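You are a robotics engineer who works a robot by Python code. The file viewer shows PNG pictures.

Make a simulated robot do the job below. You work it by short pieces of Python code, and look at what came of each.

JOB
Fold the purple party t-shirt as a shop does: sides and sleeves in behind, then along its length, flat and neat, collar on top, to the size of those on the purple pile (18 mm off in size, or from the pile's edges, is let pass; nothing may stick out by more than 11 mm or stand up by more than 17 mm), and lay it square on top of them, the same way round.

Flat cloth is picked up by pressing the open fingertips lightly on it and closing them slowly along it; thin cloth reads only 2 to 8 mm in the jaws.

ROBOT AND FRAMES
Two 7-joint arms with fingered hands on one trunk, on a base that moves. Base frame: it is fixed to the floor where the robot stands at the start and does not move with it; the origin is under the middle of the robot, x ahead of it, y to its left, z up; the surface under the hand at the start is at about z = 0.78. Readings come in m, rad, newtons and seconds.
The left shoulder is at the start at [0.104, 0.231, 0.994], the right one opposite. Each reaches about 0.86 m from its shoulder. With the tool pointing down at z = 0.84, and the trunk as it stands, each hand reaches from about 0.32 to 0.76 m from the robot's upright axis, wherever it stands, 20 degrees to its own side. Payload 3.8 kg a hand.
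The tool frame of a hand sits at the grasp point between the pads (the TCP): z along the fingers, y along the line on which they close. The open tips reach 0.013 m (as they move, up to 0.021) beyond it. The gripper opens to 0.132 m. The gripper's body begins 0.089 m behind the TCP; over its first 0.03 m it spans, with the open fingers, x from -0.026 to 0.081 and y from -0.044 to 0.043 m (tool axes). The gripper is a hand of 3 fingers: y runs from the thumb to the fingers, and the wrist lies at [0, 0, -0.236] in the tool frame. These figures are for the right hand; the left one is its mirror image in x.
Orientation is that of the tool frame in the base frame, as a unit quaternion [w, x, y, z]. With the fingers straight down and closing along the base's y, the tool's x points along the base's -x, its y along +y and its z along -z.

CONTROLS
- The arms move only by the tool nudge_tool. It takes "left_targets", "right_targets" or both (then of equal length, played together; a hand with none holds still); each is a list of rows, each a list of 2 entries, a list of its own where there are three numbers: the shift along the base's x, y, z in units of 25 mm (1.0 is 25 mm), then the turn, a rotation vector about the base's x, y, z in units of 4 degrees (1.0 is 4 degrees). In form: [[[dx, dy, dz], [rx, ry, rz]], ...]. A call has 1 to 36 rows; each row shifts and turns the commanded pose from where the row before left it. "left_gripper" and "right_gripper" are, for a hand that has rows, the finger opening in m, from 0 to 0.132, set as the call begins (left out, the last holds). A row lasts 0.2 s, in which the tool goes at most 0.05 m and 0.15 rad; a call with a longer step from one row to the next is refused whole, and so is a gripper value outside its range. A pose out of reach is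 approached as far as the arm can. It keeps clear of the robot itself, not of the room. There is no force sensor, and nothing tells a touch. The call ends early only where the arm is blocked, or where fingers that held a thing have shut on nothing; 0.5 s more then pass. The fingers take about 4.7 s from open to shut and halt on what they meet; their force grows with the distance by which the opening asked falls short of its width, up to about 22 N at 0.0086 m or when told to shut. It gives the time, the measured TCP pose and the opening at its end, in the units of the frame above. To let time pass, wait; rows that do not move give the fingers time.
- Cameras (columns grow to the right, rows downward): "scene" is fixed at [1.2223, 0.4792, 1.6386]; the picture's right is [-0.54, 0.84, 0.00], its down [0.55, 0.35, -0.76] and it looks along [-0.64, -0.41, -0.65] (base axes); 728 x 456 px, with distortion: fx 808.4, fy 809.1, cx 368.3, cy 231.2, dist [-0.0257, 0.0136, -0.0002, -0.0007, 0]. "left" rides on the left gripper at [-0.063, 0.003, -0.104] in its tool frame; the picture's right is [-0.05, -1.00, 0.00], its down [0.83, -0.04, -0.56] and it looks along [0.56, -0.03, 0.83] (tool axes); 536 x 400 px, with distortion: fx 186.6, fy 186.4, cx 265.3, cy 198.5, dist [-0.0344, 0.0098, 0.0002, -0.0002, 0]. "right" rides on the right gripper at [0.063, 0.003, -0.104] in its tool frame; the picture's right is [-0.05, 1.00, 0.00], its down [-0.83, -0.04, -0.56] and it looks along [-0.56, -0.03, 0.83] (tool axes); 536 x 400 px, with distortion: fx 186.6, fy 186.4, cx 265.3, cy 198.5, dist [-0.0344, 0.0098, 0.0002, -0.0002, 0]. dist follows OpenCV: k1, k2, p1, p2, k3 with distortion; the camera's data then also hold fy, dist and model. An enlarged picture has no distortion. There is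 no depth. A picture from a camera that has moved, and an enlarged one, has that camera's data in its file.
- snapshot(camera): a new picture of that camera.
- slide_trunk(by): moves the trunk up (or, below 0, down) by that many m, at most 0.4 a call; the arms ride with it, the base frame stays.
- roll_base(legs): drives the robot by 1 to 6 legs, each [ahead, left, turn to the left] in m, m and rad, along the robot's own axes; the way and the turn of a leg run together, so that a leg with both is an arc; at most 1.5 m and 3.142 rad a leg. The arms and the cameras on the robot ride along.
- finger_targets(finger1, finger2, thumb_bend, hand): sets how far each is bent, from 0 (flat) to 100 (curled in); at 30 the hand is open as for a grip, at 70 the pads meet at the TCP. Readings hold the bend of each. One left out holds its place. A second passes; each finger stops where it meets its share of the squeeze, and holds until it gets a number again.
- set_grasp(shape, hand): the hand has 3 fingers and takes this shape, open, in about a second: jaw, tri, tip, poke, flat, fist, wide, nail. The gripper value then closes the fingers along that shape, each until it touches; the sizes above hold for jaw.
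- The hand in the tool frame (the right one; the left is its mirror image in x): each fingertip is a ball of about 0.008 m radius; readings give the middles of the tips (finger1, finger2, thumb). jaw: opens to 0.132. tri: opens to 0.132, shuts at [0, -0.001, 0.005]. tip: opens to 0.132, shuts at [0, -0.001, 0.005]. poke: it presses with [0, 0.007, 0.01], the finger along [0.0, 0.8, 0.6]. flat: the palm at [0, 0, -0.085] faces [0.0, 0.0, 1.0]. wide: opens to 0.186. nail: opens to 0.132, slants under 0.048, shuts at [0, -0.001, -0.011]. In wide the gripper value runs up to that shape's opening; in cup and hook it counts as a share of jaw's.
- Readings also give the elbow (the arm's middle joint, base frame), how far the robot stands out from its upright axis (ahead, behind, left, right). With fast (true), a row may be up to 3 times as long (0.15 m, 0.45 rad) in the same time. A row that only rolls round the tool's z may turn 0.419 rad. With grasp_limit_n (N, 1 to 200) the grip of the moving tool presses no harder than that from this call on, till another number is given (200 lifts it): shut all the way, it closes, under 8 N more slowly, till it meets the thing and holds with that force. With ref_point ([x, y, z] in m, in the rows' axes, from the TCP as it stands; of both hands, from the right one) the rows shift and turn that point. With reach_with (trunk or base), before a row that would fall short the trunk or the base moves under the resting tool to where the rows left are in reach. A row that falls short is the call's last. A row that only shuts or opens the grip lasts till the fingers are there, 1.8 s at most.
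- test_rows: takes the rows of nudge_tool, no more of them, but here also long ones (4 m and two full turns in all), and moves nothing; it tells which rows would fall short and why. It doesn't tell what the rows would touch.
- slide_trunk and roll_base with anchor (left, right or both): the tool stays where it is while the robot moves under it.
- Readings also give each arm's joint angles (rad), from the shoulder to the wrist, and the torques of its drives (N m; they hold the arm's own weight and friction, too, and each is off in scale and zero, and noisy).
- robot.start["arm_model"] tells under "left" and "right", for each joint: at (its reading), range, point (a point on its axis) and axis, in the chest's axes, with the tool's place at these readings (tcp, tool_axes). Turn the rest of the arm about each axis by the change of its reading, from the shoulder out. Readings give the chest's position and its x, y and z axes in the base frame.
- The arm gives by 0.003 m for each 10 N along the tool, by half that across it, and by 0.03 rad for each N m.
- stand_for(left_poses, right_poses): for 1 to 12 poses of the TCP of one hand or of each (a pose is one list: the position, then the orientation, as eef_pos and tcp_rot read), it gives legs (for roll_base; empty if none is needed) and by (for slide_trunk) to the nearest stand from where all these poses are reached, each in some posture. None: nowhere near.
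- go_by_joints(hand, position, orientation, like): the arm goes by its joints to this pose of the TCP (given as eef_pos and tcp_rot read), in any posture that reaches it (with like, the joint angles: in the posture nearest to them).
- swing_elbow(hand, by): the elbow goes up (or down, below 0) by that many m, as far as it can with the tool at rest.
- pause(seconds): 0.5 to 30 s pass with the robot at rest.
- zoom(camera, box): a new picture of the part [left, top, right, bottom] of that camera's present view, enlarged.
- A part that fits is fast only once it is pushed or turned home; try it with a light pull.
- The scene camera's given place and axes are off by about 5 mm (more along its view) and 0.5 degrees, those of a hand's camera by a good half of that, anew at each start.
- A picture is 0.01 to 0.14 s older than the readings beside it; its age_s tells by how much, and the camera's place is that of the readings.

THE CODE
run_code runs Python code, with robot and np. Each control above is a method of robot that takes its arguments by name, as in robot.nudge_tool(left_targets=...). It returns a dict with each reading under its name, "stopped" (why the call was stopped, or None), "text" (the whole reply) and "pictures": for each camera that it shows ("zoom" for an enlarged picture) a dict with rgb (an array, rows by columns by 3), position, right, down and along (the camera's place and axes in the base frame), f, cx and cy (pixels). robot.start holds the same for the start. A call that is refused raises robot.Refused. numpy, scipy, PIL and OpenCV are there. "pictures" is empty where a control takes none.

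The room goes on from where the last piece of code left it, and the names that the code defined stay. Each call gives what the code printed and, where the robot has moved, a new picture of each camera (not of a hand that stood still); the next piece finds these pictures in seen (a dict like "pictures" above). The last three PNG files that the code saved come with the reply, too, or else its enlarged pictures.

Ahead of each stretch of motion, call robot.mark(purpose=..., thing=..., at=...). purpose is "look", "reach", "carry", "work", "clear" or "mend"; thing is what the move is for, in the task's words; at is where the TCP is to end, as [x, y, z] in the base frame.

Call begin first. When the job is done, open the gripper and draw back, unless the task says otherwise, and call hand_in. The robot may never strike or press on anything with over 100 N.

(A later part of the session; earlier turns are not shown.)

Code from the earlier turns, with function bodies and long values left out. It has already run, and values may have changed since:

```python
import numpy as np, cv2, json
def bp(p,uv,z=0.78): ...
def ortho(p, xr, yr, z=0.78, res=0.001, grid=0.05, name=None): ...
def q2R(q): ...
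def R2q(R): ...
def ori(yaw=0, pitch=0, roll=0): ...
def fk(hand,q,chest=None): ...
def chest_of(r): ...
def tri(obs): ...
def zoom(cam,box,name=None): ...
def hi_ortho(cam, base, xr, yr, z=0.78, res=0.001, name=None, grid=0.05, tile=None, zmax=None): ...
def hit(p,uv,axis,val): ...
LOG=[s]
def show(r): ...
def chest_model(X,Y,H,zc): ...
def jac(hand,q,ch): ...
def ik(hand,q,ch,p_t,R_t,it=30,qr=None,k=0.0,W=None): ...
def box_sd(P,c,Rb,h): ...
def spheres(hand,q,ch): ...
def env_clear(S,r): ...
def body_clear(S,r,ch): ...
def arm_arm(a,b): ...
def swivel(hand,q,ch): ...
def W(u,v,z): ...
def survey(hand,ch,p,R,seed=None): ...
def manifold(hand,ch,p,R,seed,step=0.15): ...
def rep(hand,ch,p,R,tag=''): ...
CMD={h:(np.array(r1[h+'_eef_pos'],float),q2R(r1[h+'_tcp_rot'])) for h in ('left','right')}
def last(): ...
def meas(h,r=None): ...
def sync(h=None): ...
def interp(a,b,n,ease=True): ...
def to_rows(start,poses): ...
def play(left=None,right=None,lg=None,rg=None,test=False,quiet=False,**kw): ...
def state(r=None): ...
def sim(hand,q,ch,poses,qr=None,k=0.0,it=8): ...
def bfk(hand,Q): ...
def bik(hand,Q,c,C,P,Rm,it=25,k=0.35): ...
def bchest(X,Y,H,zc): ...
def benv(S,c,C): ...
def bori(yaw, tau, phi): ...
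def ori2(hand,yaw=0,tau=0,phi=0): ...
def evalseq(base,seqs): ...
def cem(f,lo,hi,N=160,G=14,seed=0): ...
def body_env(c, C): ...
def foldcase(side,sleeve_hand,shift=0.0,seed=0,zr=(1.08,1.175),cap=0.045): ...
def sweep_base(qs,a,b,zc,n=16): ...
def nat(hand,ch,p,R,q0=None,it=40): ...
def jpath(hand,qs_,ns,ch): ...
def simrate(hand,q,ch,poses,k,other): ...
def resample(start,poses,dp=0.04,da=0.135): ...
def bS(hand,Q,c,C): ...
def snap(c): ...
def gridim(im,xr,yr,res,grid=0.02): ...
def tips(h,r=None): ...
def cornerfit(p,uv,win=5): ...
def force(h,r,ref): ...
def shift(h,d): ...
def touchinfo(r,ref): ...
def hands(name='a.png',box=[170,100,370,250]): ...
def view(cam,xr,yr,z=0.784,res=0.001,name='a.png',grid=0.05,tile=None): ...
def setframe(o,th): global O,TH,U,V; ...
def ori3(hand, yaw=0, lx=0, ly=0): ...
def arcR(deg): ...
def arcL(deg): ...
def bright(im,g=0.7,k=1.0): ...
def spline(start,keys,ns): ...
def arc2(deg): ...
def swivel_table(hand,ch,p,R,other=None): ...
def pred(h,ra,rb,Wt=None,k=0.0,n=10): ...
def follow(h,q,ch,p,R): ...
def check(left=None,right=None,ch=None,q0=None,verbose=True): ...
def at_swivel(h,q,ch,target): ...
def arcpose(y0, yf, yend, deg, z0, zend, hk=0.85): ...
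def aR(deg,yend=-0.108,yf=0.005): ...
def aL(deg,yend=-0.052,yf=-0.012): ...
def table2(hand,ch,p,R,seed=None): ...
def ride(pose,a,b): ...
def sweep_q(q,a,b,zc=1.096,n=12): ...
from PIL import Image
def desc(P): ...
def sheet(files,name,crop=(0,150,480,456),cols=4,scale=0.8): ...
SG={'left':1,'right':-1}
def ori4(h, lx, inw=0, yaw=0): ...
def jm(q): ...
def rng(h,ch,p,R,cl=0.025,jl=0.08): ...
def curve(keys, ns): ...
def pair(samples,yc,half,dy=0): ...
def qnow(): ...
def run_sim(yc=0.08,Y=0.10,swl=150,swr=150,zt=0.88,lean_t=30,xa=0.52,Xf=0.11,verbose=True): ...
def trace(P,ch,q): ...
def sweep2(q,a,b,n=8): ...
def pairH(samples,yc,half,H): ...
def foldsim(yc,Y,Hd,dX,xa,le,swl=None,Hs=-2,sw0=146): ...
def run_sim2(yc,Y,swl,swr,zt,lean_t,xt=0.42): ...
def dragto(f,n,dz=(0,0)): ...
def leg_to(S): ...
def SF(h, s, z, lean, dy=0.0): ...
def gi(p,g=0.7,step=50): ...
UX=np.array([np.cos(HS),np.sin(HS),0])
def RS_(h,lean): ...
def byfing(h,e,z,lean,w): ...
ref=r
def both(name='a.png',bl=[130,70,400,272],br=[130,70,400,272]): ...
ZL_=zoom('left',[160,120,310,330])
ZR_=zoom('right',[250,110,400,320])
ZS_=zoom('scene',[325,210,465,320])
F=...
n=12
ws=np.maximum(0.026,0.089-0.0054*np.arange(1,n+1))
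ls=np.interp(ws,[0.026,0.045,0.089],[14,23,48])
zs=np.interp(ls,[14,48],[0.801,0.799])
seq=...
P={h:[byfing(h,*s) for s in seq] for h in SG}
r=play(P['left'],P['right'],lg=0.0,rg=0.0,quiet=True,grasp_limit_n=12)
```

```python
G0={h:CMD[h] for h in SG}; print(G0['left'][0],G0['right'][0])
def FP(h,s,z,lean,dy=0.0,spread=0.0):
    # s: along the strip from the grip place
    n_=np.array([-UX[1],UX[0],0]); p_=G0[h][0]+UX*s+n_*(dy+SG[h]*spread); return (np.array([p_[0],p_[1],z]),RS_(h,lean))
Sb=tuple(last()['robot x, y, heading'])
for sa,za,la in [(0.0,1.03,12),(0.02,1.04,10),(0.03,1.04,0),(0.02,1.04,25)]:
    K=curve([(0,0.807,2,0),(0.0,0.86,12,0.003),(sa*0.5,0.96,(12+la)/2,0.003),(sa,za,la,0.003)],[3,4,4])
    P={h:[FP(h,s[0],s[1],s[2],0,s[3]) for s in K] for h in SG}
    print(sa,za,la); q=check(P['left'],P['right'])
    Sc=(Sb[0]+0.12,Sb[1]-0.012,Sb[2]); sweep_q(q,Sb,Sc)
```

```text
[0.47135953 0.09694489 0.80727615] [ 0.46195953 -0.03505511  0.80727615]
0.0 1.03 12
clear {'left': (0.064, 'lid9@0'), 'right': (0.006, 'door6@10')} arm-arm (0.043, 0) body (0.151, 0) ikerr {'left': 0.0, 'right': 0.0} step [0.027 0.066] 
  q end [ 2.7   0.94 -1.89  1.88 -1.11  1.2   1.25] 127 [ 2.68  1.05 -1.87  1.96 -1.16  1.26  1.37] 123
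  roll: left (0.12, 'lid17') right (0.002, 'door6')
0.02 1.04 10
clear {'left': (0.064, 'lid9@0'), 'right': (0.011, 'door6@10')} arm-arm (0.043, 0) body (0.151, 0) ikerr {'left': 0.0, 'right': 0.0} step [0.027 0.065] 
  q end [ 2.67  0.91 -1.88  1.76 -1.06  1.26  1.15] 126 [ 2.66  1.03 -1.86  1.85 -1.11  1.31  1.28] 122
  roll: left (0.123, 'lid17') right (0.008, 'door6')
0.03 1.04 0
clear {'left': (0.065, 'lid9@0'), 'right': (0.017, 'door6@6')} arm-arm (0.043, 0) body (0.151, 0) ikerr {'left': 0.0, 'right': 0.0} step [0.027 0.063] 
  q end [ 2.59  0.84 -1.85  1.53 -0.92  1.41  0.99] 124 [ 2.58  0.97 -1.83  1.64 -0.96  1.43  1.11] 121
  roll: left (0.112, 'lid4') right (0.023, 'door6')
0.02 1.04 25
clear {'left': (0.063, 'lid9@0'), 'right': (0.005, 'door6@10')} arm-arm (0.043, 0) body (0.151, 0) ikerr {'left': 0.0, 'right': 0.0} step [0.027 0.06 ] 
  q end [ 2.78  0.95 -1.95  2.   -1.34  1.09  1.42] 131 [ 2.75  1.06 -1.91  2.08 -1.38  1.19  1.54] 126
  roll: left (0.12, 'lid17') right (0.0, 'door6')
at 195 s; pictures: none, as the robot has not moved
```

```python
ch=chest_of(last())
for swl,swr in [(150,148),(160,155)]:
    q0=qnow(); q1={'left':at_swivel('left',q0['left'],ch,swl),'right':at_swivel('right',q0['right'],ch,swr)}
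    print('== rise',[round(float(fk(h,q1[h],ch)[2][3][2]-fk(h,q0[h],ch)[2][3][2]),3) for h in SG])
    for sa,za,la in [(0.01,1.035,8)]:
        K=curve([(0,0.807,2,0),(0.0,0.86,10,0.003),(sa*0.5,0.96,10,0.003),(sa,za,la,0.003)],[3,4,4])
        P={h:[FP(h,s[0],s[1],s[2],0,s[3]) for s in K] for h in SG}
        q=check(P['left'],P['right'],ch,q1)
        K=curve([(sa,za,la,0.003),(0.04,1.0,2,0.003)],[3]); P={h:[FP(h,s[0],s[1],s[2],0,s[3]) for s in K] for h in SG}; q=check(P['left'],P['right'],ch,q)
        Sc=(Sb[0]+0.13,Sb[1]-0.010,Sb[2]); sweep_q(q,Sb,Sc); chc=chest_model(*Sc,1.096)
        K=curve([(0.17,1.0,2,0.003),(0.21,0.90,-8,0.003),(0.25,0.82,-15,0.003),(0.29,0.815,0,0.003)],[4,4,3]); P={h:[FP(h,s[0],s[1],s[2],0,s[3]) for s in K] for h in SG}; q=check(P['left'],P['right'],chc,q)
```

```text
== rise [0.054, 0.063]
clear {'left': (0.101, 'table16@0'), 'right': (0.052, 'door6@10')} arm-arm (0.043, 0) body (0.114, 1) ikerr {'left': 0.0, 'right': 0.0} step [0.027 0.052] 
  q end [ 2.91  0.8  -2.23  1.76 -0.77  1.06  0.97] 144 [ 2.93  0.9  -2.26  1.85 -0.83  1.08  1.1 ] 142
clear {'left': (0.117, 'lid17@2'), 'right': (0.056, 'door6@0')} arm-arm (0.046, 0) body (0.137, 2) ikerr {'left': 0.0, 'right': 0.0} step [0.015 0.035] 
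  q end [ 2.75  0.73 -2.21  1.58 -0.73  1.13  0.86] 143 [ 2.77  0.85 -2.24  1.68 -0.78  1.12  0.97] 140
  roll: left (0.118, 'lid17') right (0.052, 'lever0')
clear {'left': (0.025, 'lid4@7'), 'right': (0.044, 'lever0@7')} arm-arm (0.046, 0) body (0.1, 8) ikerr {'left': 0.0, 'right': 0.0} step [0.028 0.129] 
  q end [ 2.24  0.42 -2.23  0.92 -0.73  1.1   0.59] 143 [ 2.27  0.58 -2.25  1.11 -0.79  1.03  0.71] 143
== rise [0.07, 0.075]
clear {'left': (0.101, 'table16@0'), 'right': (0.06, 'door6@10')} arm-arm (0.043, 0) body (0.093, 1) ikerr {'left': 0.0, 'right': 0.0} step [0.027 0.052] 
  q end [ 2.97  0.75 -2.32  1.76 -0.68  1.01  0.91] 150 [ 2.97  0.87 -2.31  1.85 -0.79  1.05  1.06] 145
clear {'left': (0.117, 'lid17@2'), 'right': (0.064, 'door6@0')} arm-arm (0.046, 0) body (0.13, 2) ikerr {'left': 0.0, 'right': 0.0} step [0.015 0.035] 
  q end [ 2.8   0.69 -2.3   1.58 -0.64  1.09  0.8 ] 148 [ 2.8   0.83 -2.29  1.68 -0.74  1.1   0.95] 143
  roll: left (0.118, 'lid17') right (0.052, 'lever0')
clear {'left': (0.029, 'lid4@7'), 'right': (0.044, 'lever0@7')} arm-arm (0.046, 0) body (0.098, 8) ikerr {'left': 0.0, 'right': 0.0} step [0.028 0.129] 
  q end [ 2.27  0.4  -2.3   0.91 -0.65  1.07  0.56] 148 [ 2.29  0.56 -2.29  1.11 -0.74  1.01  0.69] 145
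at 195 s; pictures: none, as the robot has not moved
```

```python
robot.mark(purpose='work',thing='purple party t-shirt',at=[0.715,0.012,0.82])
r=robot.swing_elbow(hand='right',by=0.06); LOG.append(r); print(r['stopped'])
r=robot.swing_elbow(hand='left',by=0.056); LOG.append(r); print(r['stopped']); state()
sa,za,la=0.01,1.03,8
K=curve([(0,0.807,2,0),(0.0,0.86,10,0.002),(sa*0.5,0.955,10,0.003),(sa,za,la,0.003)],[4,5,5])
P={h:[FP(h,s[0],s[1],s[2],0,s[3]) for s in K] for h in SG}
q=check(P['left'],P['right'])
if min(env_clear(*spheres(h,q[h],chest_of(last())))[0] for h in SG)>0.03:
    r=play(P['left'],P['right']); state()
    for h in SG: print(h,r[h+'_fingertips'])
    zoom('scene',[150,40,500,440],'a.png')
```

```text
None
None
left sw 149 (0.086, 'table16') body 0.123 err mm [ 0.4  1.1 -0.4] deg [-0.  -0.  -0.1]
right sw 146 (0.076, 'lever0') body 0.14 err mm [ 0.   1.  -0.5] deg [-0. -0.  0.]
arm-arm 0.039
clear {'left': (0.097, 'table16@0'), 'right': (0.048, 'door6@13')} arm-arm (0.042, 0) body (0.115, 2) ikerr {'left': 0.0, 'right': 0.0} step [0.02  0.045] 
  q end [ 2.9   0.8  -2.22  1.77 -0.79  1.06  0.99] 144 [ 2.91  0.92 -2.23  1.86 -0.86  1.09  1.12] 140
stopped None t 200.8
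left [0.4812, 0.0997, 1.0294] [0.048, -0.677, 0.733, -0.049] open 0.0 bend [71.0, 71.0, 70.0] elbow [0.3209, 0.366, 1.3192]
   q [2.672, 0.913, -1.878, 1.778, -1.037, 1.269, 1.159] tau [13.11, 1.68, 4.98, -4.87, -0.13, 0.15, 0.07]
right [0.4715, -0.0386, 1.0295] [0.047, -0.678, 0.732, -0.053] open 0.0 bend [71.0, 71.0, 70.0] elbow [0.2991, -0.2942, 1.319]
   q [2.69, 1.021, -1.904, 1.869, -1.066, 1.283, 1.271] tau [14.18, 2.66, 5.45, -3.51, -0.03, 0.19, 0.0]
robot x, y, heading [0.0004, 0.0557, -0.015]; stands out [0.53, 0.28, 0.38, 0.42]; chest position [0.0361, 0.0559, 1.0959]; chest axes [[0.9104, -0.0126, -0.4136], [0.0137, 0.9999, -0.0002], [0.4136, -0.0055, 0.9104]]; trunk travel left (down, up) [-0.396, 0.085]; 
left sw 126 (0.12, 'lid17') body 0.162 err mm [-0.4  0.5 -0.6] deg [ 0.2  0.1 -0. ]
right sw 124 (0.014, 'door6') body 0.174 err mm [-0.2  0.2 -0.5] deg [-0.2 -0.1  0.1]
arm-arm 0.046
left [[-0.0117, 0.0051, 0.0067], [0.0122, 0.0056, 0.0059], [0.0005, -0.0094, 0.0054]]
right [[0.0124, 0.0038, 0.0058], [-0.0121, 0.0065, 0.0061], [0.0004, -0.0092, 0.0053]]
at 201 s; pictures: scene, right, left, a.png
```

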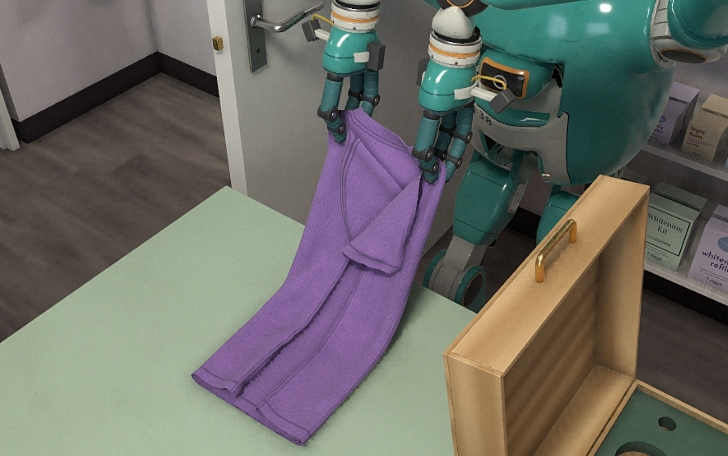

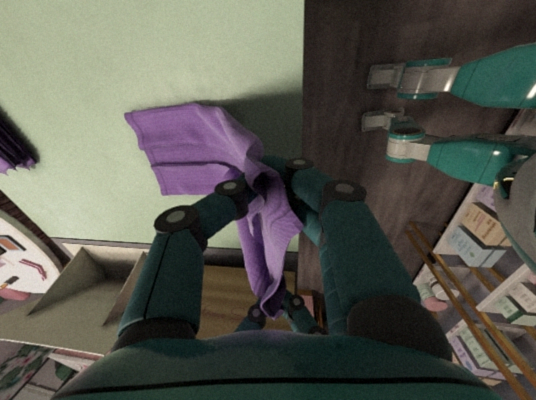

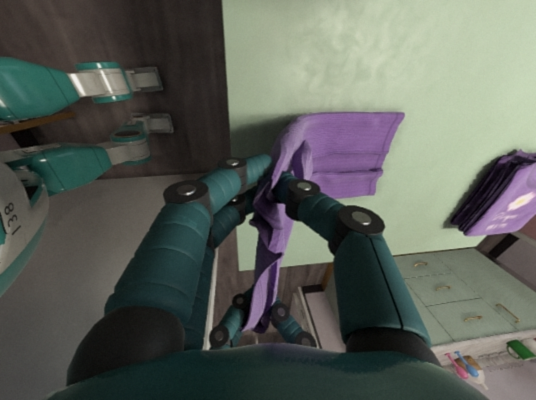

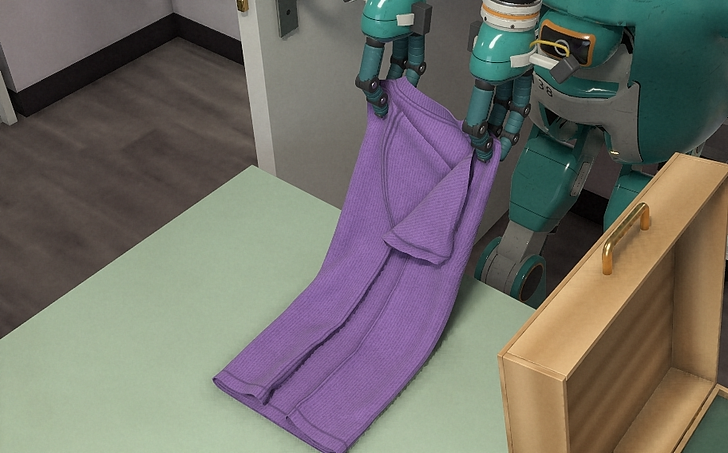

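```python
zoom('scene',[290,100,470,300],'a.png')
view('scene',(0.44,0.84),(-0.14,0.18),z=0.784,res=0.0006,name='b.png',grid=0.05)
view('left',(0.44,0.84),(-0.14,0.18),z=0.784,res=0.0006,name='c.png',grid=0.05)
```

```text
at 203 s; pictures: a.png, b.png, c.png
```

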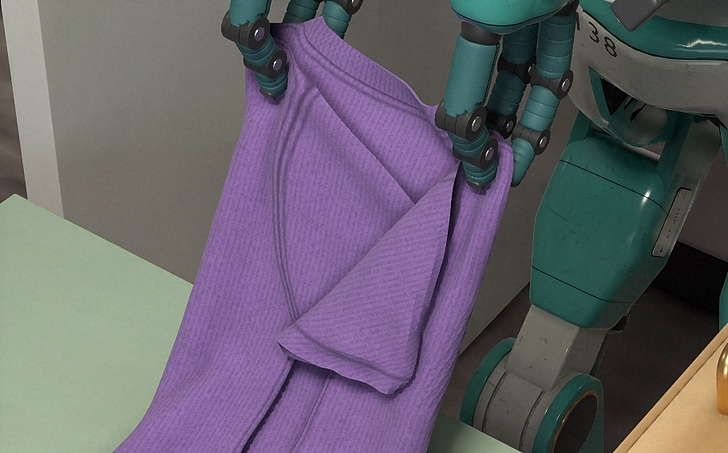

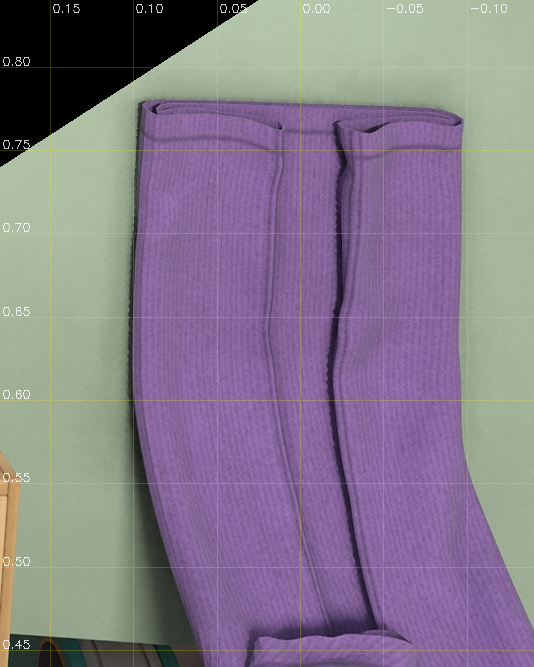

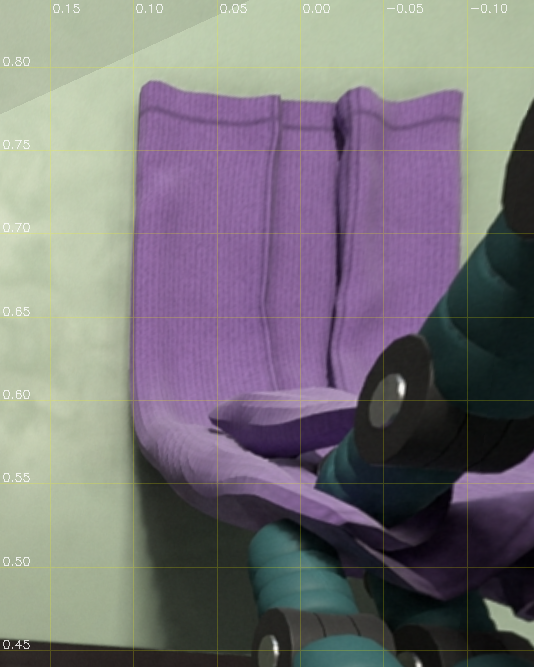

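```python
def CP(h,x,yc,z,lean,yaw=-3.0,half=0.0692):
    a_=np.radians(yaw); return (np.array([x-np.sin(a_)*SG[h]*half,yc+np.cos(a_)*SG[h]*half,z]),ori4(h,lean,0,yaw))
Sb=tuple(last()['robot x, y, heading'])
for x1,X,Y in [(0.495,0.155,0.028),(0.495,0.155,0.015),(0.48,0.17,0.02)]:
    print('==',x1,X,Y)
    P={h:interp(CMD[h],CP(h,x1,0.0305,0.975,0,-3.5),4) for h in SG}
    q=check(P['left'],P['right'])
    Sm=(0.085,Sb[1],Sb[2]); Sc=(X,Y,Sb[2]); sweep_q(q,Sb,Sm); sweep_q(q,Sm,Sc); chc=chest_model(*Sc,1.096)
    K=curve([(0.65,0.975,0),(0.695,0.90,-10),(0.73,0.83,-15),(0.745,0.815,-15),(0.79,0.815,2)],[4,4,2,3]); P={h:[CP(h,s[0],0.003,s[1],s[2]) for s in K] for h in SG}; check(P['left'],P['right'],chc,q)
    q['left']=at_swivel('left',q['left'],chc,150); check(P['left'],P['right'],chc,q)
```

```text
== 0.495 0.155 0.028
clear {'left': (0.115, 'lid17@1'), 'right': (0.016, 'door6@0')} arm-arm (0.046, 0) body (0.157, 3) ikerr {'left': 0.0, 'right': 0.0} step [0.017 0.042] 
  q end [ 2.53  0.84 -1.9   1.64 -0.99  1.27  1.06] 125 [ 2.54  0.95 -1.92  1.73 -1.02  1.27  1.14] 124
  roll: left (0.107, 'lidhandle9') right (0.027, 'door6')
  roll: left (0.083, 'lid4') right (0.036, 'lever0')
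clear {'left': (0.008, 'lid4@12'), 'right': (0.029, 'lever0@10')} arm-arm (0.046, 0) body (0.111, 10) ikerr {'left': 0.0, 'right': 0.0} step [0.022 0.147] 
  q end [ 2.15  0.51 -1.97  0.96 -1.04  1.16  0.71] 128 [ 2.15  0.61 -1.98  1.07 -1.07  1.13  0.79] 127
clear {'left': (0.034, 'lid4@10'), 'right': (0.029, 'lever0@10')} arm-arm (0.046, 0) body (0.101, 10) ikerr {'left': 0.0, 'right': 0.0} step [0.022 0.147] 
  q end [ 2.29  0.42 -2.35  0.95 -0.63  1.02  0.57] 150 [ 2.15  0.61 -1.98  1.07 -1.07  1.13  0.79] 127
== 0.495 0.155 0.015
clear {'left': (0.115, 'lid17@1'), 'right': (0.016, 'door6@0')} arm-arm (0.046, 0) body (0.157, 3) ikerr {'left': 0.0, 'right': 0.0} step [0.017 0.042] 
  q end [ 2.53  0.84 -1.9   1.64 -0.99  1.27  1.06] 125 [ 2.54  0.95 -1.92  1.73 -1.02  1.27  1.14] 124
  roll: left (0.107, 'lidhandle9') right (0.027, 'door6')
  roll: left (0.085, 'lid4') right (0.028, 'lever0')
clear {'left': (0.011, 'lidhandle6@5'), 'right': (0.02, 'lever0@10')} arm-arm (0.046, 0) body (0.117, 10) ikerr {'left': 0.0, 'right': 0.0} step [0.022 0.147] 
  q end [ 2.15  0.55 -1.97  0.99 -1.05  1.15  0.71] 128 [ 2.15  0.58 -1.98  1.04 -1.06  1.14  0.8 ] 128
clear {'left': (0.04, 'lid4@9'), 'right': (0.02, 'lever0@10')} arm-arm (0.046, 0) body (0.107, 10) ikerr {'left': 0.0, 'right': 0.0} step [0.022 0.147] 
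  q end [ 2.29  0.45 -2.35  0.99 -0.64  1.    0.56] 150 [ 2.15  0.58 -1.98  1.04 -1.06  1.14  0.8 ] 128
== 0.48 0.17 0.02
clear {'left': (0.116, 'lid17@1'), 'right': (0.015, 'door6@0')} arm-arm (0.046, 0) body (0.158, 3) ikerr {'left': 0.0, 'right': 0.0} step [0.016 0.042] 
  q end [ 2.55  0.86 -1.9   1.7  -0.99  1.26  1.11] 125 [ 2.55  0.97 -1.92  1.79 -1.02  1.26  1.18] 124
  roll: left (0.112, 'lidhandle9') right (0.022, 'door6')
  roll: left (0.078, 'lid3') right (0.031, 'lever0')
clear {'left': (0.002, 'lidhandle6@6'), 'right': (0.024, 'lever0@10')} arm-arm (0.046, 0) body (0.123, 10) ikerr {'left': 0.0, 'right': 0.0} step [0.022 0.147] 
  q end [ 2.17  0.58 -1.98  1.09 -1.07  1.12  0.77] 128 [ 2.17  0.63 -1.99  1.16 -1.09  1.1   0.86] 128
clear {'left': (0.036, 'lid4@10'), 'right': (0.024, 'lever0@10')} arm-arm (0.046, 0) body (0.111, 9) ikerr {'left': 0.0, 'right': 0.0} step [0.022 0.147] 
  q end [ 2.33  0.46 -2.36  1.08 -0.66  0.96  0.61] 150 [ 2.17  0.63 -1.99  1.16 -1.09  1.1   0.86] 128
at 203 s; pictures: none, as the robot has not moved
```

```python
P={h:interp(CMD[h],CP(h,0.495,0.0305,0.975,0,-3.5),4) for h in SG}
r=play(P['left'],P['right'],quiet=True); state()
Sb=tuple(last()['robot x, y, heading'])
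w=sweep2(qnow(),Sb,(0.085,Sb[1],Sb[2])); print(w)
assert w['right'][0]>0.012
r=robot.roll_base(legs=[[0.08,0.0,0.0],[0.075,-0.025,0.0]]); show(r); sync(); state()
zoom('scene',[150,120,450,456],'a.png');
```

```text
left sw 125 (0.114, 'lid17') body 0.157 err mm [-0.1  0.7 -0.3] deg [-0.2 -0.2  0. ]
right sw 124 (0.03, 'door6') body 0.17 err mm [ 0.3  0.3 -0.4] deg [0.  0.2 0.2]
arm-arm 0.047
{'left': (0.104, 'lidhandle9'), 'right': (0.029, 'door6')}
stopped None t 206.2
left [0.6519, 0.073, 0.9736] [-0.001, -0.685, 0.728, -0.001] open 0.0 bend [71.0, 71.0, 70.0] elbow [0.5049, 0.324, 1.2829]
   q [2.519, 0.841, -1.892, 1.641, -0.995, 1.271, 1.066] tau [14.57, 2.27, 5.15, -4.38, -0.04, 0.25, 0.02]
right [0.6436, -0.0651, 0.9739] [-0.001, -0.686, 0.727, 0.001] open 0.0 bend [71.0, 71.0, 70.0] elbow [0.4839, -0.3062, 1.2861]
   q [2.532, 0.946, -1.925, 1.728, -1.012, 1.264, 1.131] tau [15.41, 3.3, 5.45, -2.72, 0.05, 0.17, -0.07]
robot x, y, heading [0.1531, 0.0312, -0.018]; stands out [0.55, 0.28, 0.37, 0.41]; chest position [0.1882, 0.029, 1.0973]; chest axes [[0.9114, -0.0124, -0.4114], [0.0137, 0.9999, 0.0003], [0.4114, -0.0059, 0.9115]]; trunk travel left (down, up) [-0.397, 0.085]; 
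left sw 125 (0.084, 'lid4') body 0.157 err mm [0. 0. 0.] deg [0. 0. 0.]
right sw 124 (0.038, 'lever0') body 0.17 err mm [0. 0. 0.] deg [0. 0. 0.]
arm-arm 0.046
at 206 s; pictures: scene, right, left, a.png
```

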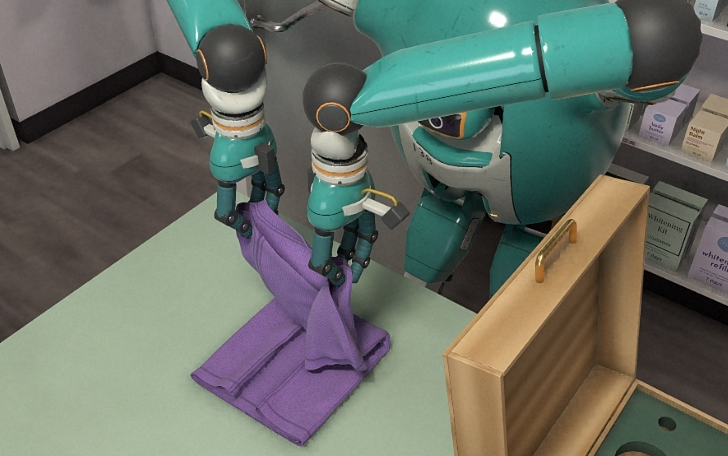

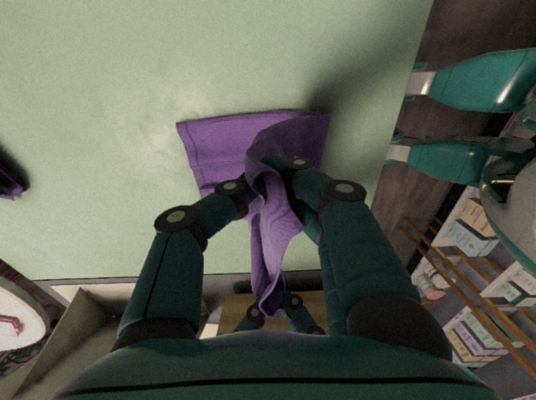

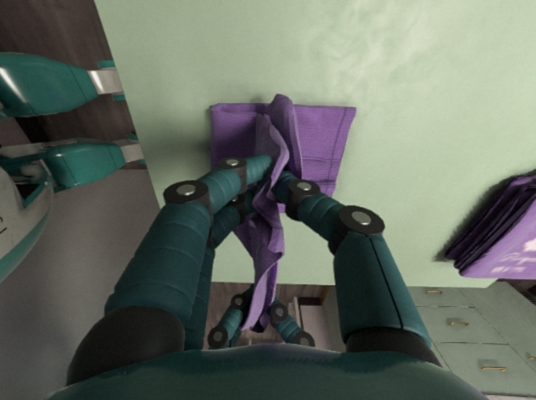

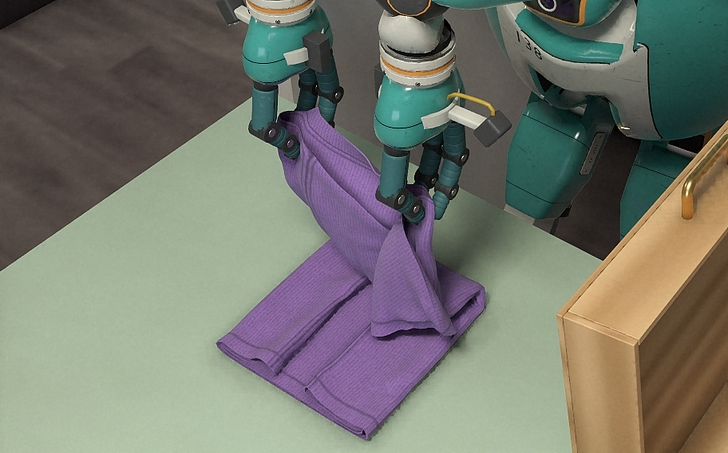

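```python
ZL_=zoom('left',[195,75,375,210]); ZS_=zoom('scene',[250,260,420,400]); ZR_=zoom('right',[165,95,345,230])
Image.fromarray(gi(ZL_)).resize((1072,792),Image.LANCZOS).save('a.png'); Image.fromarray(gi(ZS_)).resize((1092,680),Image.LANCZOS).save('b.png'); Image.fromarray(gi(ZR_)).resize((1072,792),Image.LANCZOS).save('c.png')
```

```text
at 209 s; pictures: a.png, b.png, c.png
```

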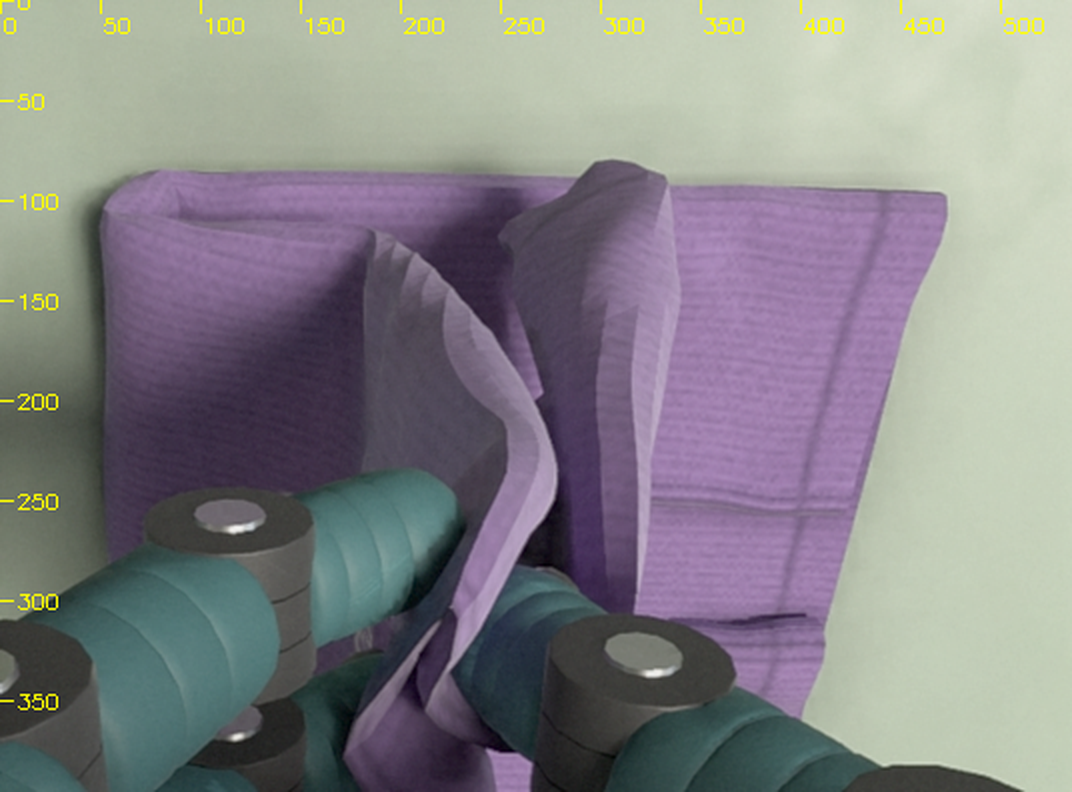

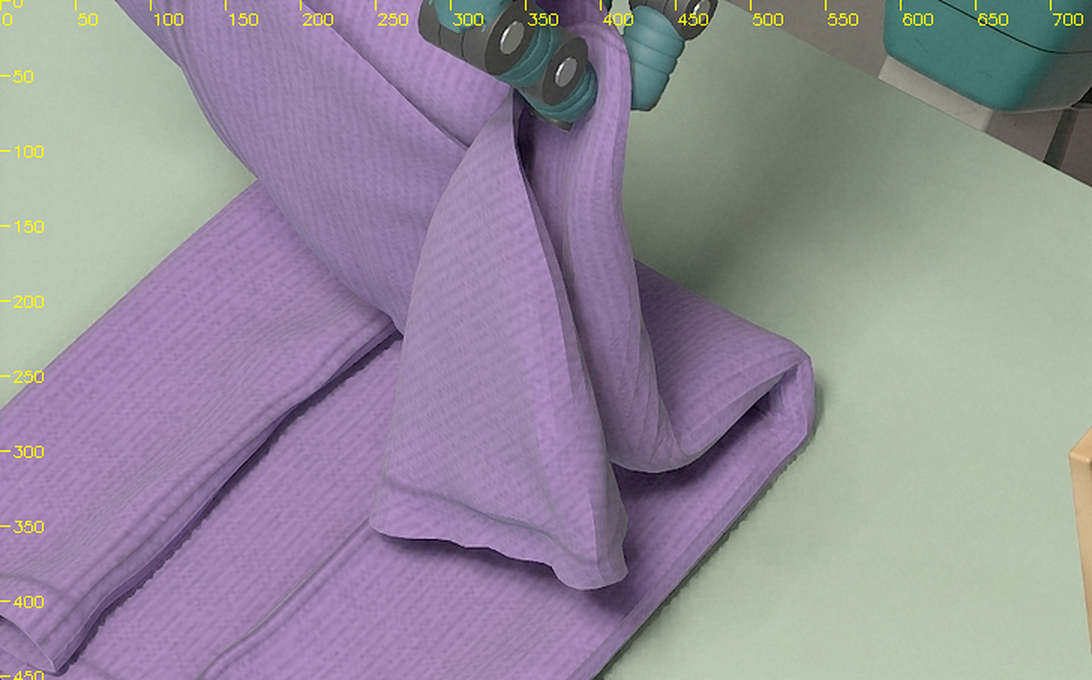

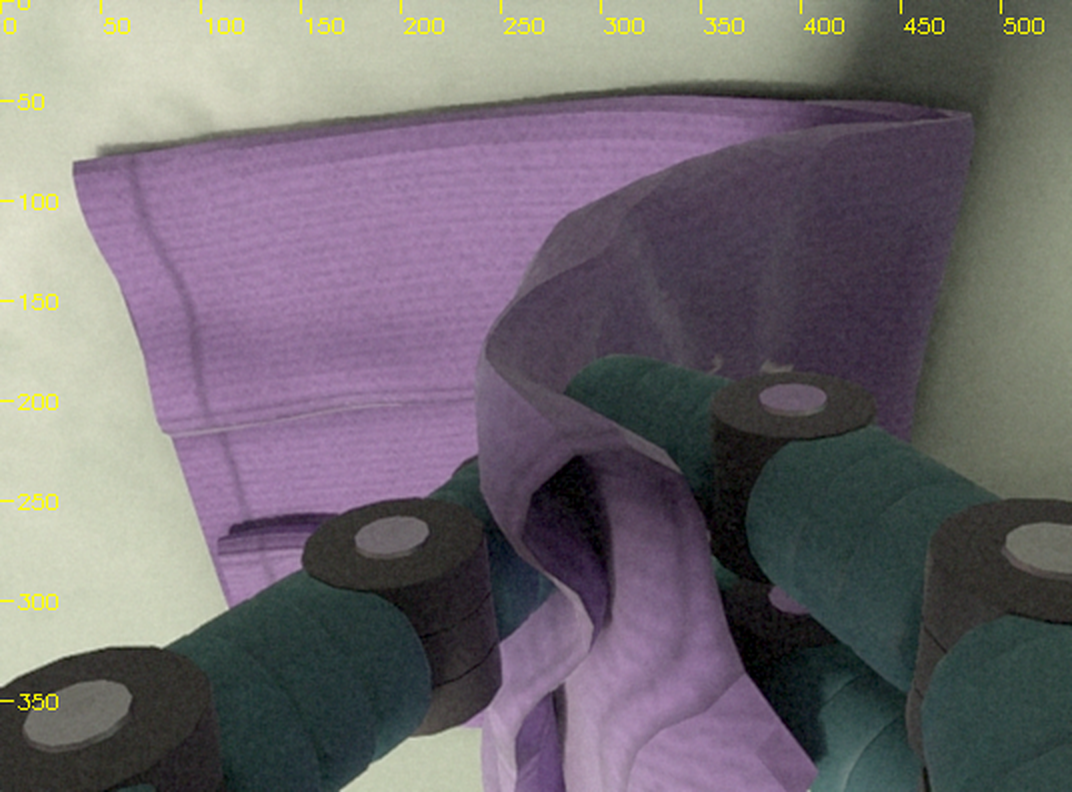

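```python
F={'cuff outer':((305,81),(417,380)),'cuff outer2':((332,90),(385,392)),'cuff outer3':((250,118),(418,345)),'fold top L':((53,105),(540,240)),'fold bottom L':((78,87),(535,298)),'S bend L':((183,117),(448,308))}
for k_,(ul,us) in F.items():
    x=tri([(ZL_,ul),(ZS_,us)]); print(k_,x[0].round(4),x[1][0])
print('hem L',bp(ZL_,[(472,97)],0.786).round(4),'left edge',bp(ZL_,[(200,88),(400,94)],0.786).round(4))
print('right cam: hem R, edge, fold',bp(ZR_,[(37,82),(200,60),(330,48),(485,58),(457,215)],0.786).round(4))
```

```text
cuff outer [0.6906 0.1103 0.8366] 0.0002
cuff outer2 [0.7023 0.1054 0.8376] 0.0016
cuff outer3 [0.6694 0.0957 0.8268] 0.0007
fold top L [0.5796 0.0983 0.806 ] 0.0002
fold bottom L [0.5865 0.1017 0.7775] 0.0007
S bend L [0.6408 0.0934 0.8189] 0.0012
hem L [[0.7819 0.0968 0.786 ]] left edge [[0.6476 0.1022 0.786 ]
 [0.7461 0.0985 0.786 ]]
right cam: hem R, edge, fold [[ 0.7766 -0.0829  0.786 ]
 [ 0.691  -0.0839  0.786 ]
 [ 0.6255 -0.0822  0.786 ]
 [ 0.5484 -0.069   0.786 ]
 [ 0.5579  0.0159  0.786 ]]
at 209 s; pictures: none, as the robot has not moved
```

```python
ch=chest_of(last())
for swl,swr in [(None,None),(140,140)]:
  for lb in (-10,-22):
    q0=qnow()
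    if swl: q0={'left':at_swivel('left',q0['left'],ch,swl),'right':at_swivel('right',q0['right'],ch,swr)}
    K=curve([(0.648,0.974,0,0.004),(0.595,1.02,-3,0.006),(0.52,1.015,lb*0.6,0.010),(0.462,0.975,lb,0.012),(0.445,0.935,lb,0.012)],[4,4,4,3])
    P={h:[CP(h,s[0],s[3],s[1],s[2]) for s in K] for h in SG}; print(swl,lb); q=check(P['left'],P['right'],ch,q0)
```

```text
None -10
clear {'left': (0.091, 'lid4@0'), 'right': (0.022, 'door4@8')} arm-arm (0.046, 0) body (0.068, 14) ikerr {'left': 0.0, 'right': 0.0} step [0.02  0.023] 
  q end [ 2.62  0.92 -1.89  2.27 -0.93  1.04  1.49] 128 [ 2.63  1.02 -1.92  2.34 -0.96  1.04  1.54] 126
None -22
clear {'left': (0.082, 'lid4@14'), 'right': (0.029, 'door4@7')} arm-arm (0.046, 0) body (0.079, 14) ikerr {'left': 0.0, 'right': 0.0} step [0.02  0.052] 
  q end [ 2.51  0.91 -1.87  2.12 -0.76  1.16  1.3 ] 124 [ 2.52  1.01 -1.91  2.2  -0.78  1.15  1.35] 123
140 -10
clear {'left': (0.119, 'lid3@0'), 'right': (0.031, 'door5@8')} arm-arm (0.046, 0) body (0.068, 14) ikerr {'left': 0.0, 'right': 0.0} step [0.02  0.023] 
  q end [ 2.86  0.81 -2.17  2.26 -0.72  0.85  1.28] 143 [ 2.9   0.89 -2.24  2.33 -0.74  0.83  1.32] 143
140 -22
clear {'left': (0.117, 'lid3@14'), 'right': (0.04, 'door5@7')} arm-arm (0.046, 0) body (0.079, 14) ikerr {'left': 0.0, 'right': 0.0} step [0.02  0.052] 
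  q end [ 2.72  0.82 -2.13  2.11 -0.57  1.02  1.1 ] 138 [ 2.75  0.91 -2.2   2.19 -0.58  0.99  1.13] 138
at 209 s; pictures: none, as the robot has not moved
```

```python
robot.mark(purpose='mend',thing='purple party t-shirt',at=[0.445,0.012,0.94])
lb=-20
K=curve([(0.648,0.974,0,0.004),(0.595,1.02,-3,0.006),(0.52,1.015,lb*0.6,0.010),(0.462,0.975,lb,0.012),(0.447,0.938,lb,0.012)],[4,4,4,3])
P={h:[CP(h,s[0],s[3],s[1],s[2]) for s in K] for h in SG}
r=play(P['left'],P['right'],quiet=True); state()
zoom('scene',[180,150,480,456],'a.png')
view('scene',(0.44,0.84),(-0.14,0.18),z=0.784,res=0.0006,name='b.png',grid=0.05);
```

```text
left sw 125 (0.086, 'lid4') body 0.079 err mm [-0.1  0.2 -0.4] deg [ 0.3  0.  -0. ]
right sw 124 (0.037, 'door4') body 0.08 err mm [-0.7  0.2 -0.4] deg [ 0.1 -0.1  0.1]
arm-arm 0.046
at 212 s; pictures: scene, right, left, a.png, b.png
```

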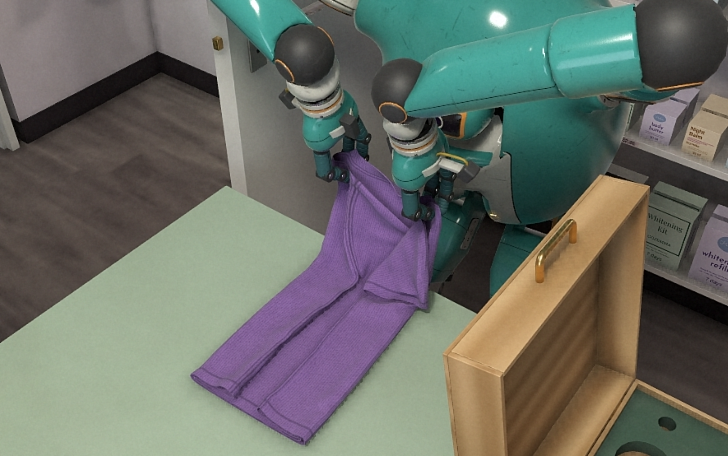

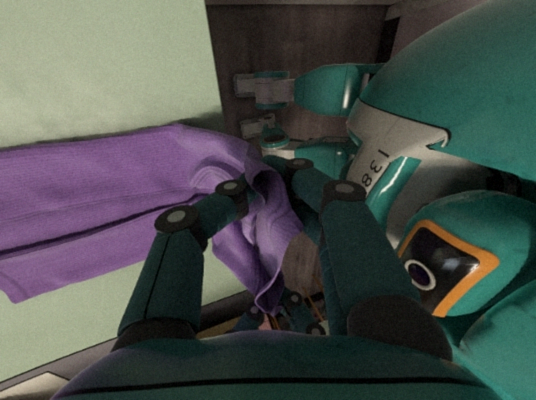

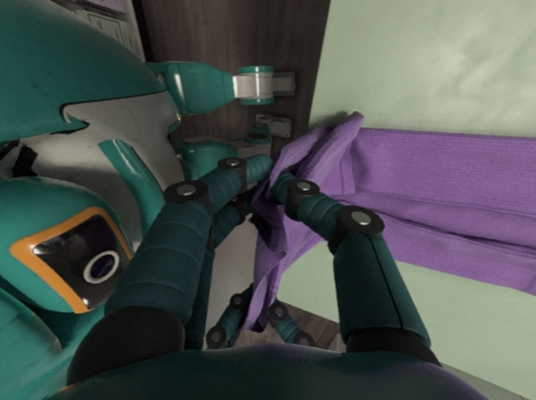

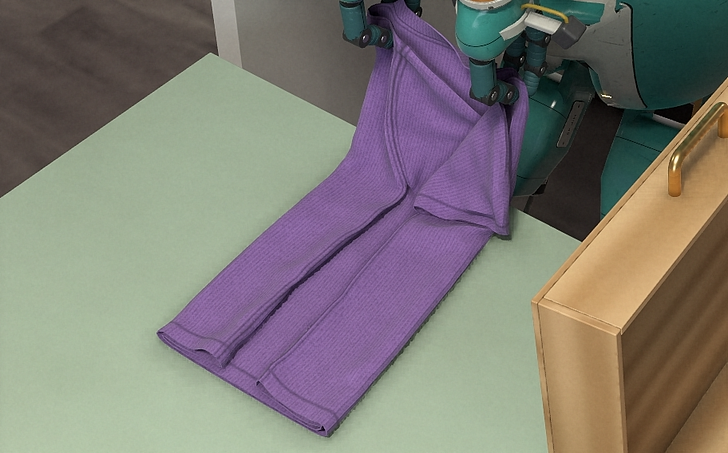

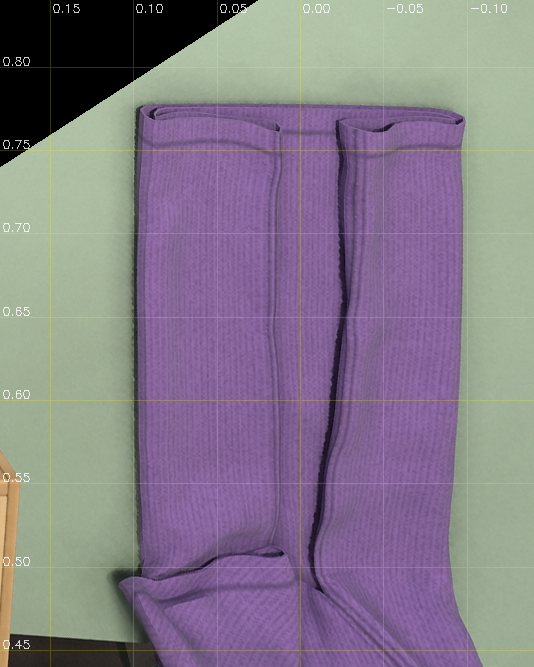

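```python
robot.mark(purpose='work',thing='purple party t-shirt',at=[0.745,0.003,0.815])
K=curve([(0.447,0.938,-20,0.012),(0.472,0.955,-15,0.008),(0.53,0.957,-8,0.0),(0.595,0.957,-3,-0.022)],[3,4,5])
P={h:[CP(h,s[0],s[3],s[1],s[2]) for s in K] for h in SG}; q=check(P['left'],P['right'])
r=play(P['left'],P['right'],quiet=True); state()
ZL_=zoom('left',[185,60,385,210]); ZS_=zoom('scene',[250,250,430,400]); ZR_=zoom('right',[155,95,355,245])
Image.fromarray(gi(ZL_)).resize((1072,792),Image.LANCZOS).save('a.png'); Image.fromarray(gi(ZS_)).resize((1092,680),Image.LANCZOS).save('b.png'); Image.fromarray(gi(ZR_)).resize((1072,792),Image.LANCZOS).save('c.png')
```

```text
clear {'left': (0.09, 'lid3@11'), 'right': (0.028, 'door4@11')} arm-arm (0.046, 0) body (0.083, 0) ikerr {'left': 0.0, 'right': 0.0} step [0.016 0.033] 
  q end [ 2.54  0.8  -1.89  1.77 -0.96  1.21  1.2 ] 127 [ 2.56  1.06 -1.97  1.94 -1.02  1.22  1.19] 124
left sw 127 (0.089, 'lid4') body 0.151 err mm [-0.6  0.2  0. ] deg [-0.1  0.2  0.2]
right sw 123 (0.028, 'door4') body 0.182 err mm [ 0.3 -0.1 -0.1] deg [-0.2  0.   0. ]
arm-arm 0.047
at 215 s; pictures: scene, right, left, a.png, b.png, c.png
```

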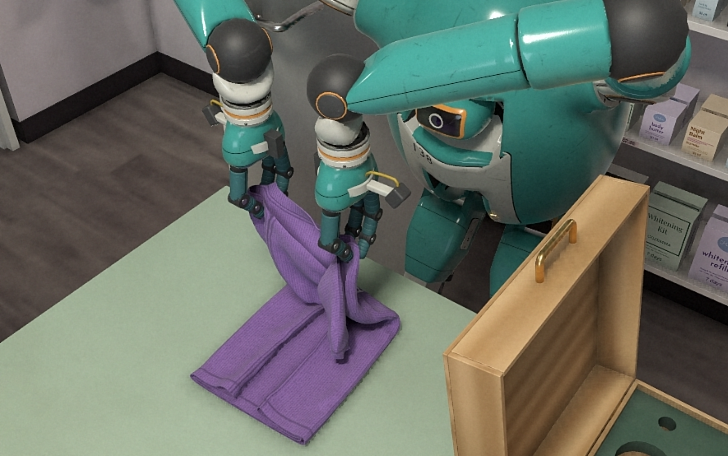

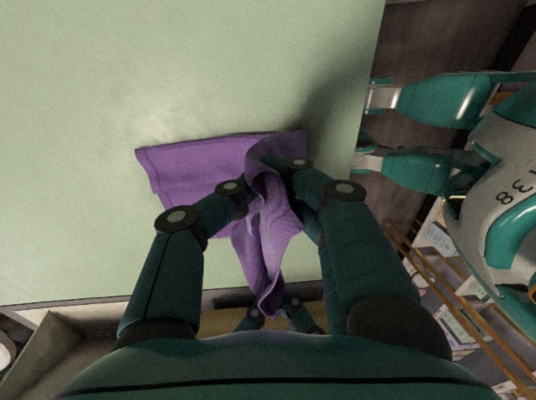

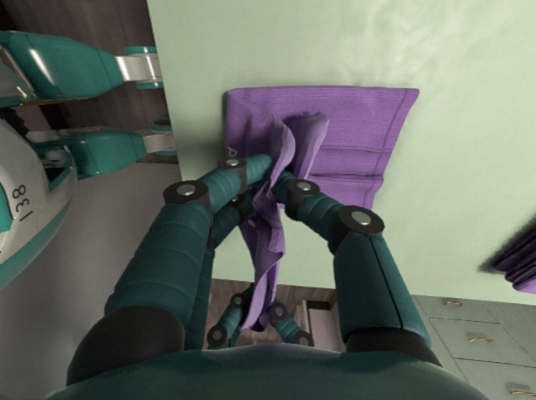

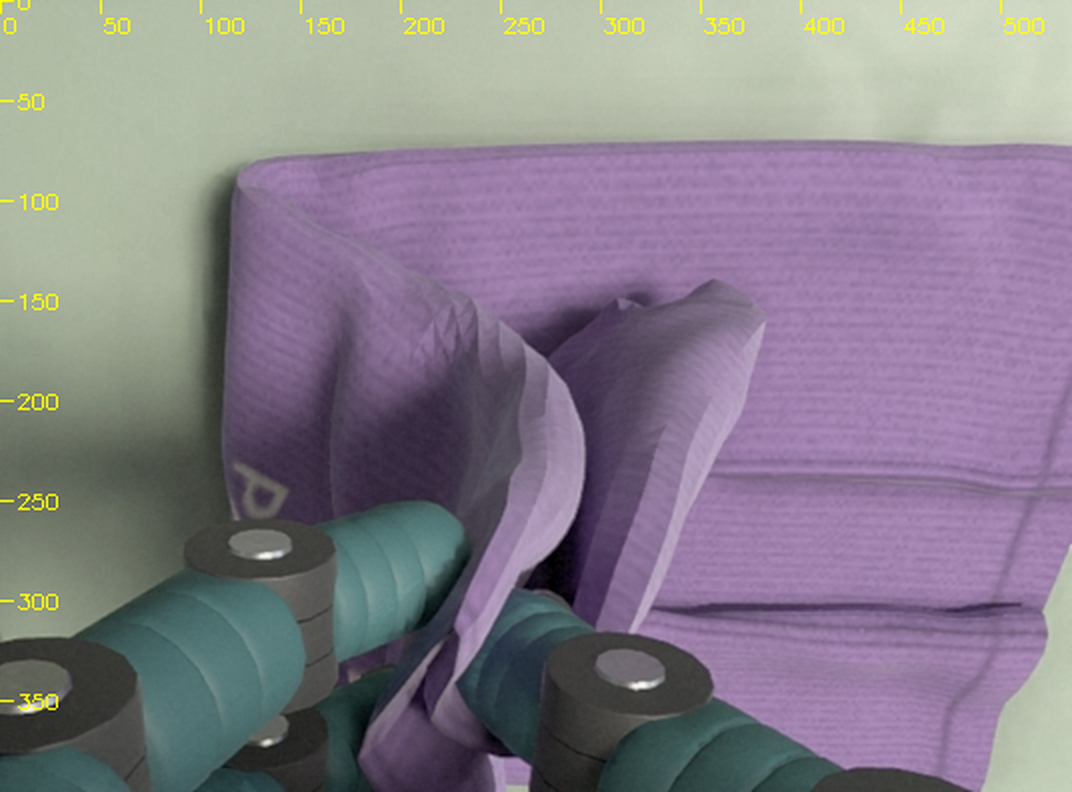

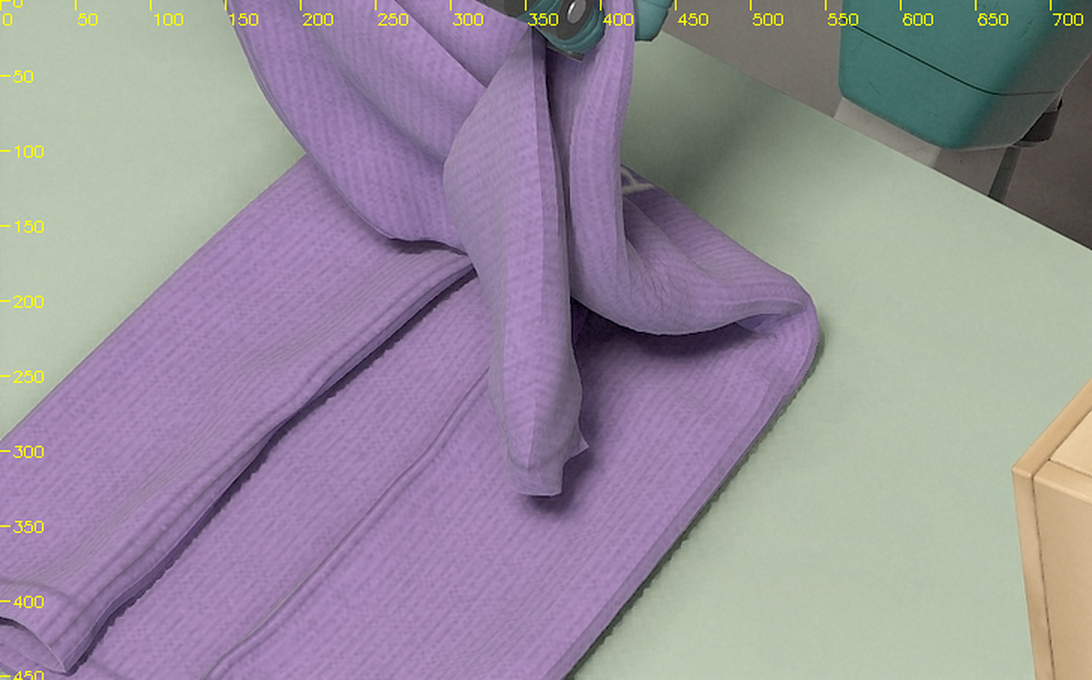

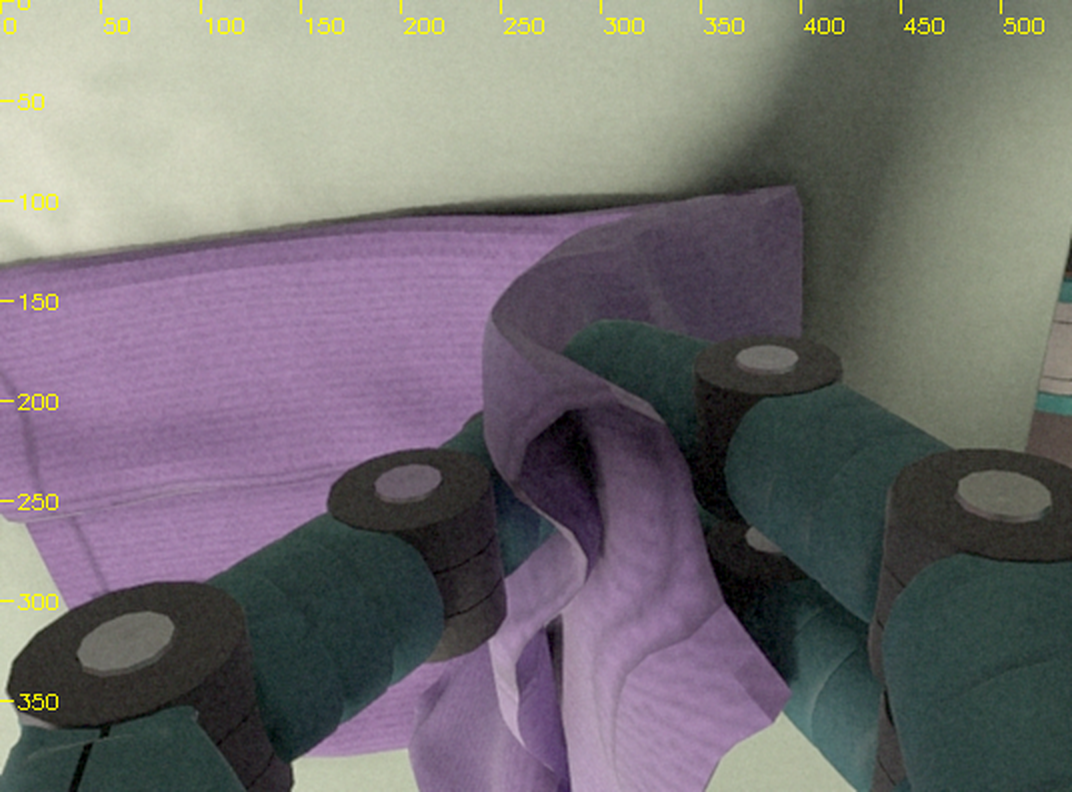

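```python
F={'cuff outer':((357,141),(373,328)),'cuff outer2':((382,162),(340,322)),'cuff3':((310,150),(392,298)),'fold top L':((119,92),(538,205))}
for k_,(ul,us) in F.items():
    x=tri([(ZL_,ul),(ZS_,us)]); print(k_,x[0].round(4),x[1][0])
print('fold L',bp(ZL_,[(118,95),(112,220)],0.794).round(4),'left edge',bp(ZL_,[(140,79),(300,71),(500,71)],0.786).round(4))
print('right cam: edge, fold',bp(ZR_,[(5,133),(200,108),(398,94),(400,165)],0.79).round(4))
print('scene fold',bp(ZS_,[(546,220),(530,186),(420,112)],0.795).round(4))
```

```text
cuff outer [0.6561 0.0736 0.815 ] 0.0001
cuff outer2 [0.6672 0.0653 0.8241] 0.0009
cuff3 [0.6353 0.0692 0.8118] 0.0003
fold top L [0.5445 0.0914 0.8031] 0.0008
fold L [[0.5414 0.0901 0.794 ]
 [0.531  0.0286 0.794 ]] left edge [[0.5513 0.0965 0.786 ]
 [0.63   0.1001 0.786 ]
 [0.7247 0.1003 0.786 ]]
right cam: edge, fold [[ 0.7438 -0.0869  0.79  ]
 [ 0.6353 -0.0876  0.79  ]
 [ 0.5268 -0.0823  0.79  ]
 [ 0.5251 -0.0412  0.79  ]]
scene fold [[0.5446 0.0951 0.795 ]
 [0.5301 0.0774 0.795 ]
 [0.5169 0.0064 0.795 ]]
at 215 s; pictures: none, as the robot has not moved
```

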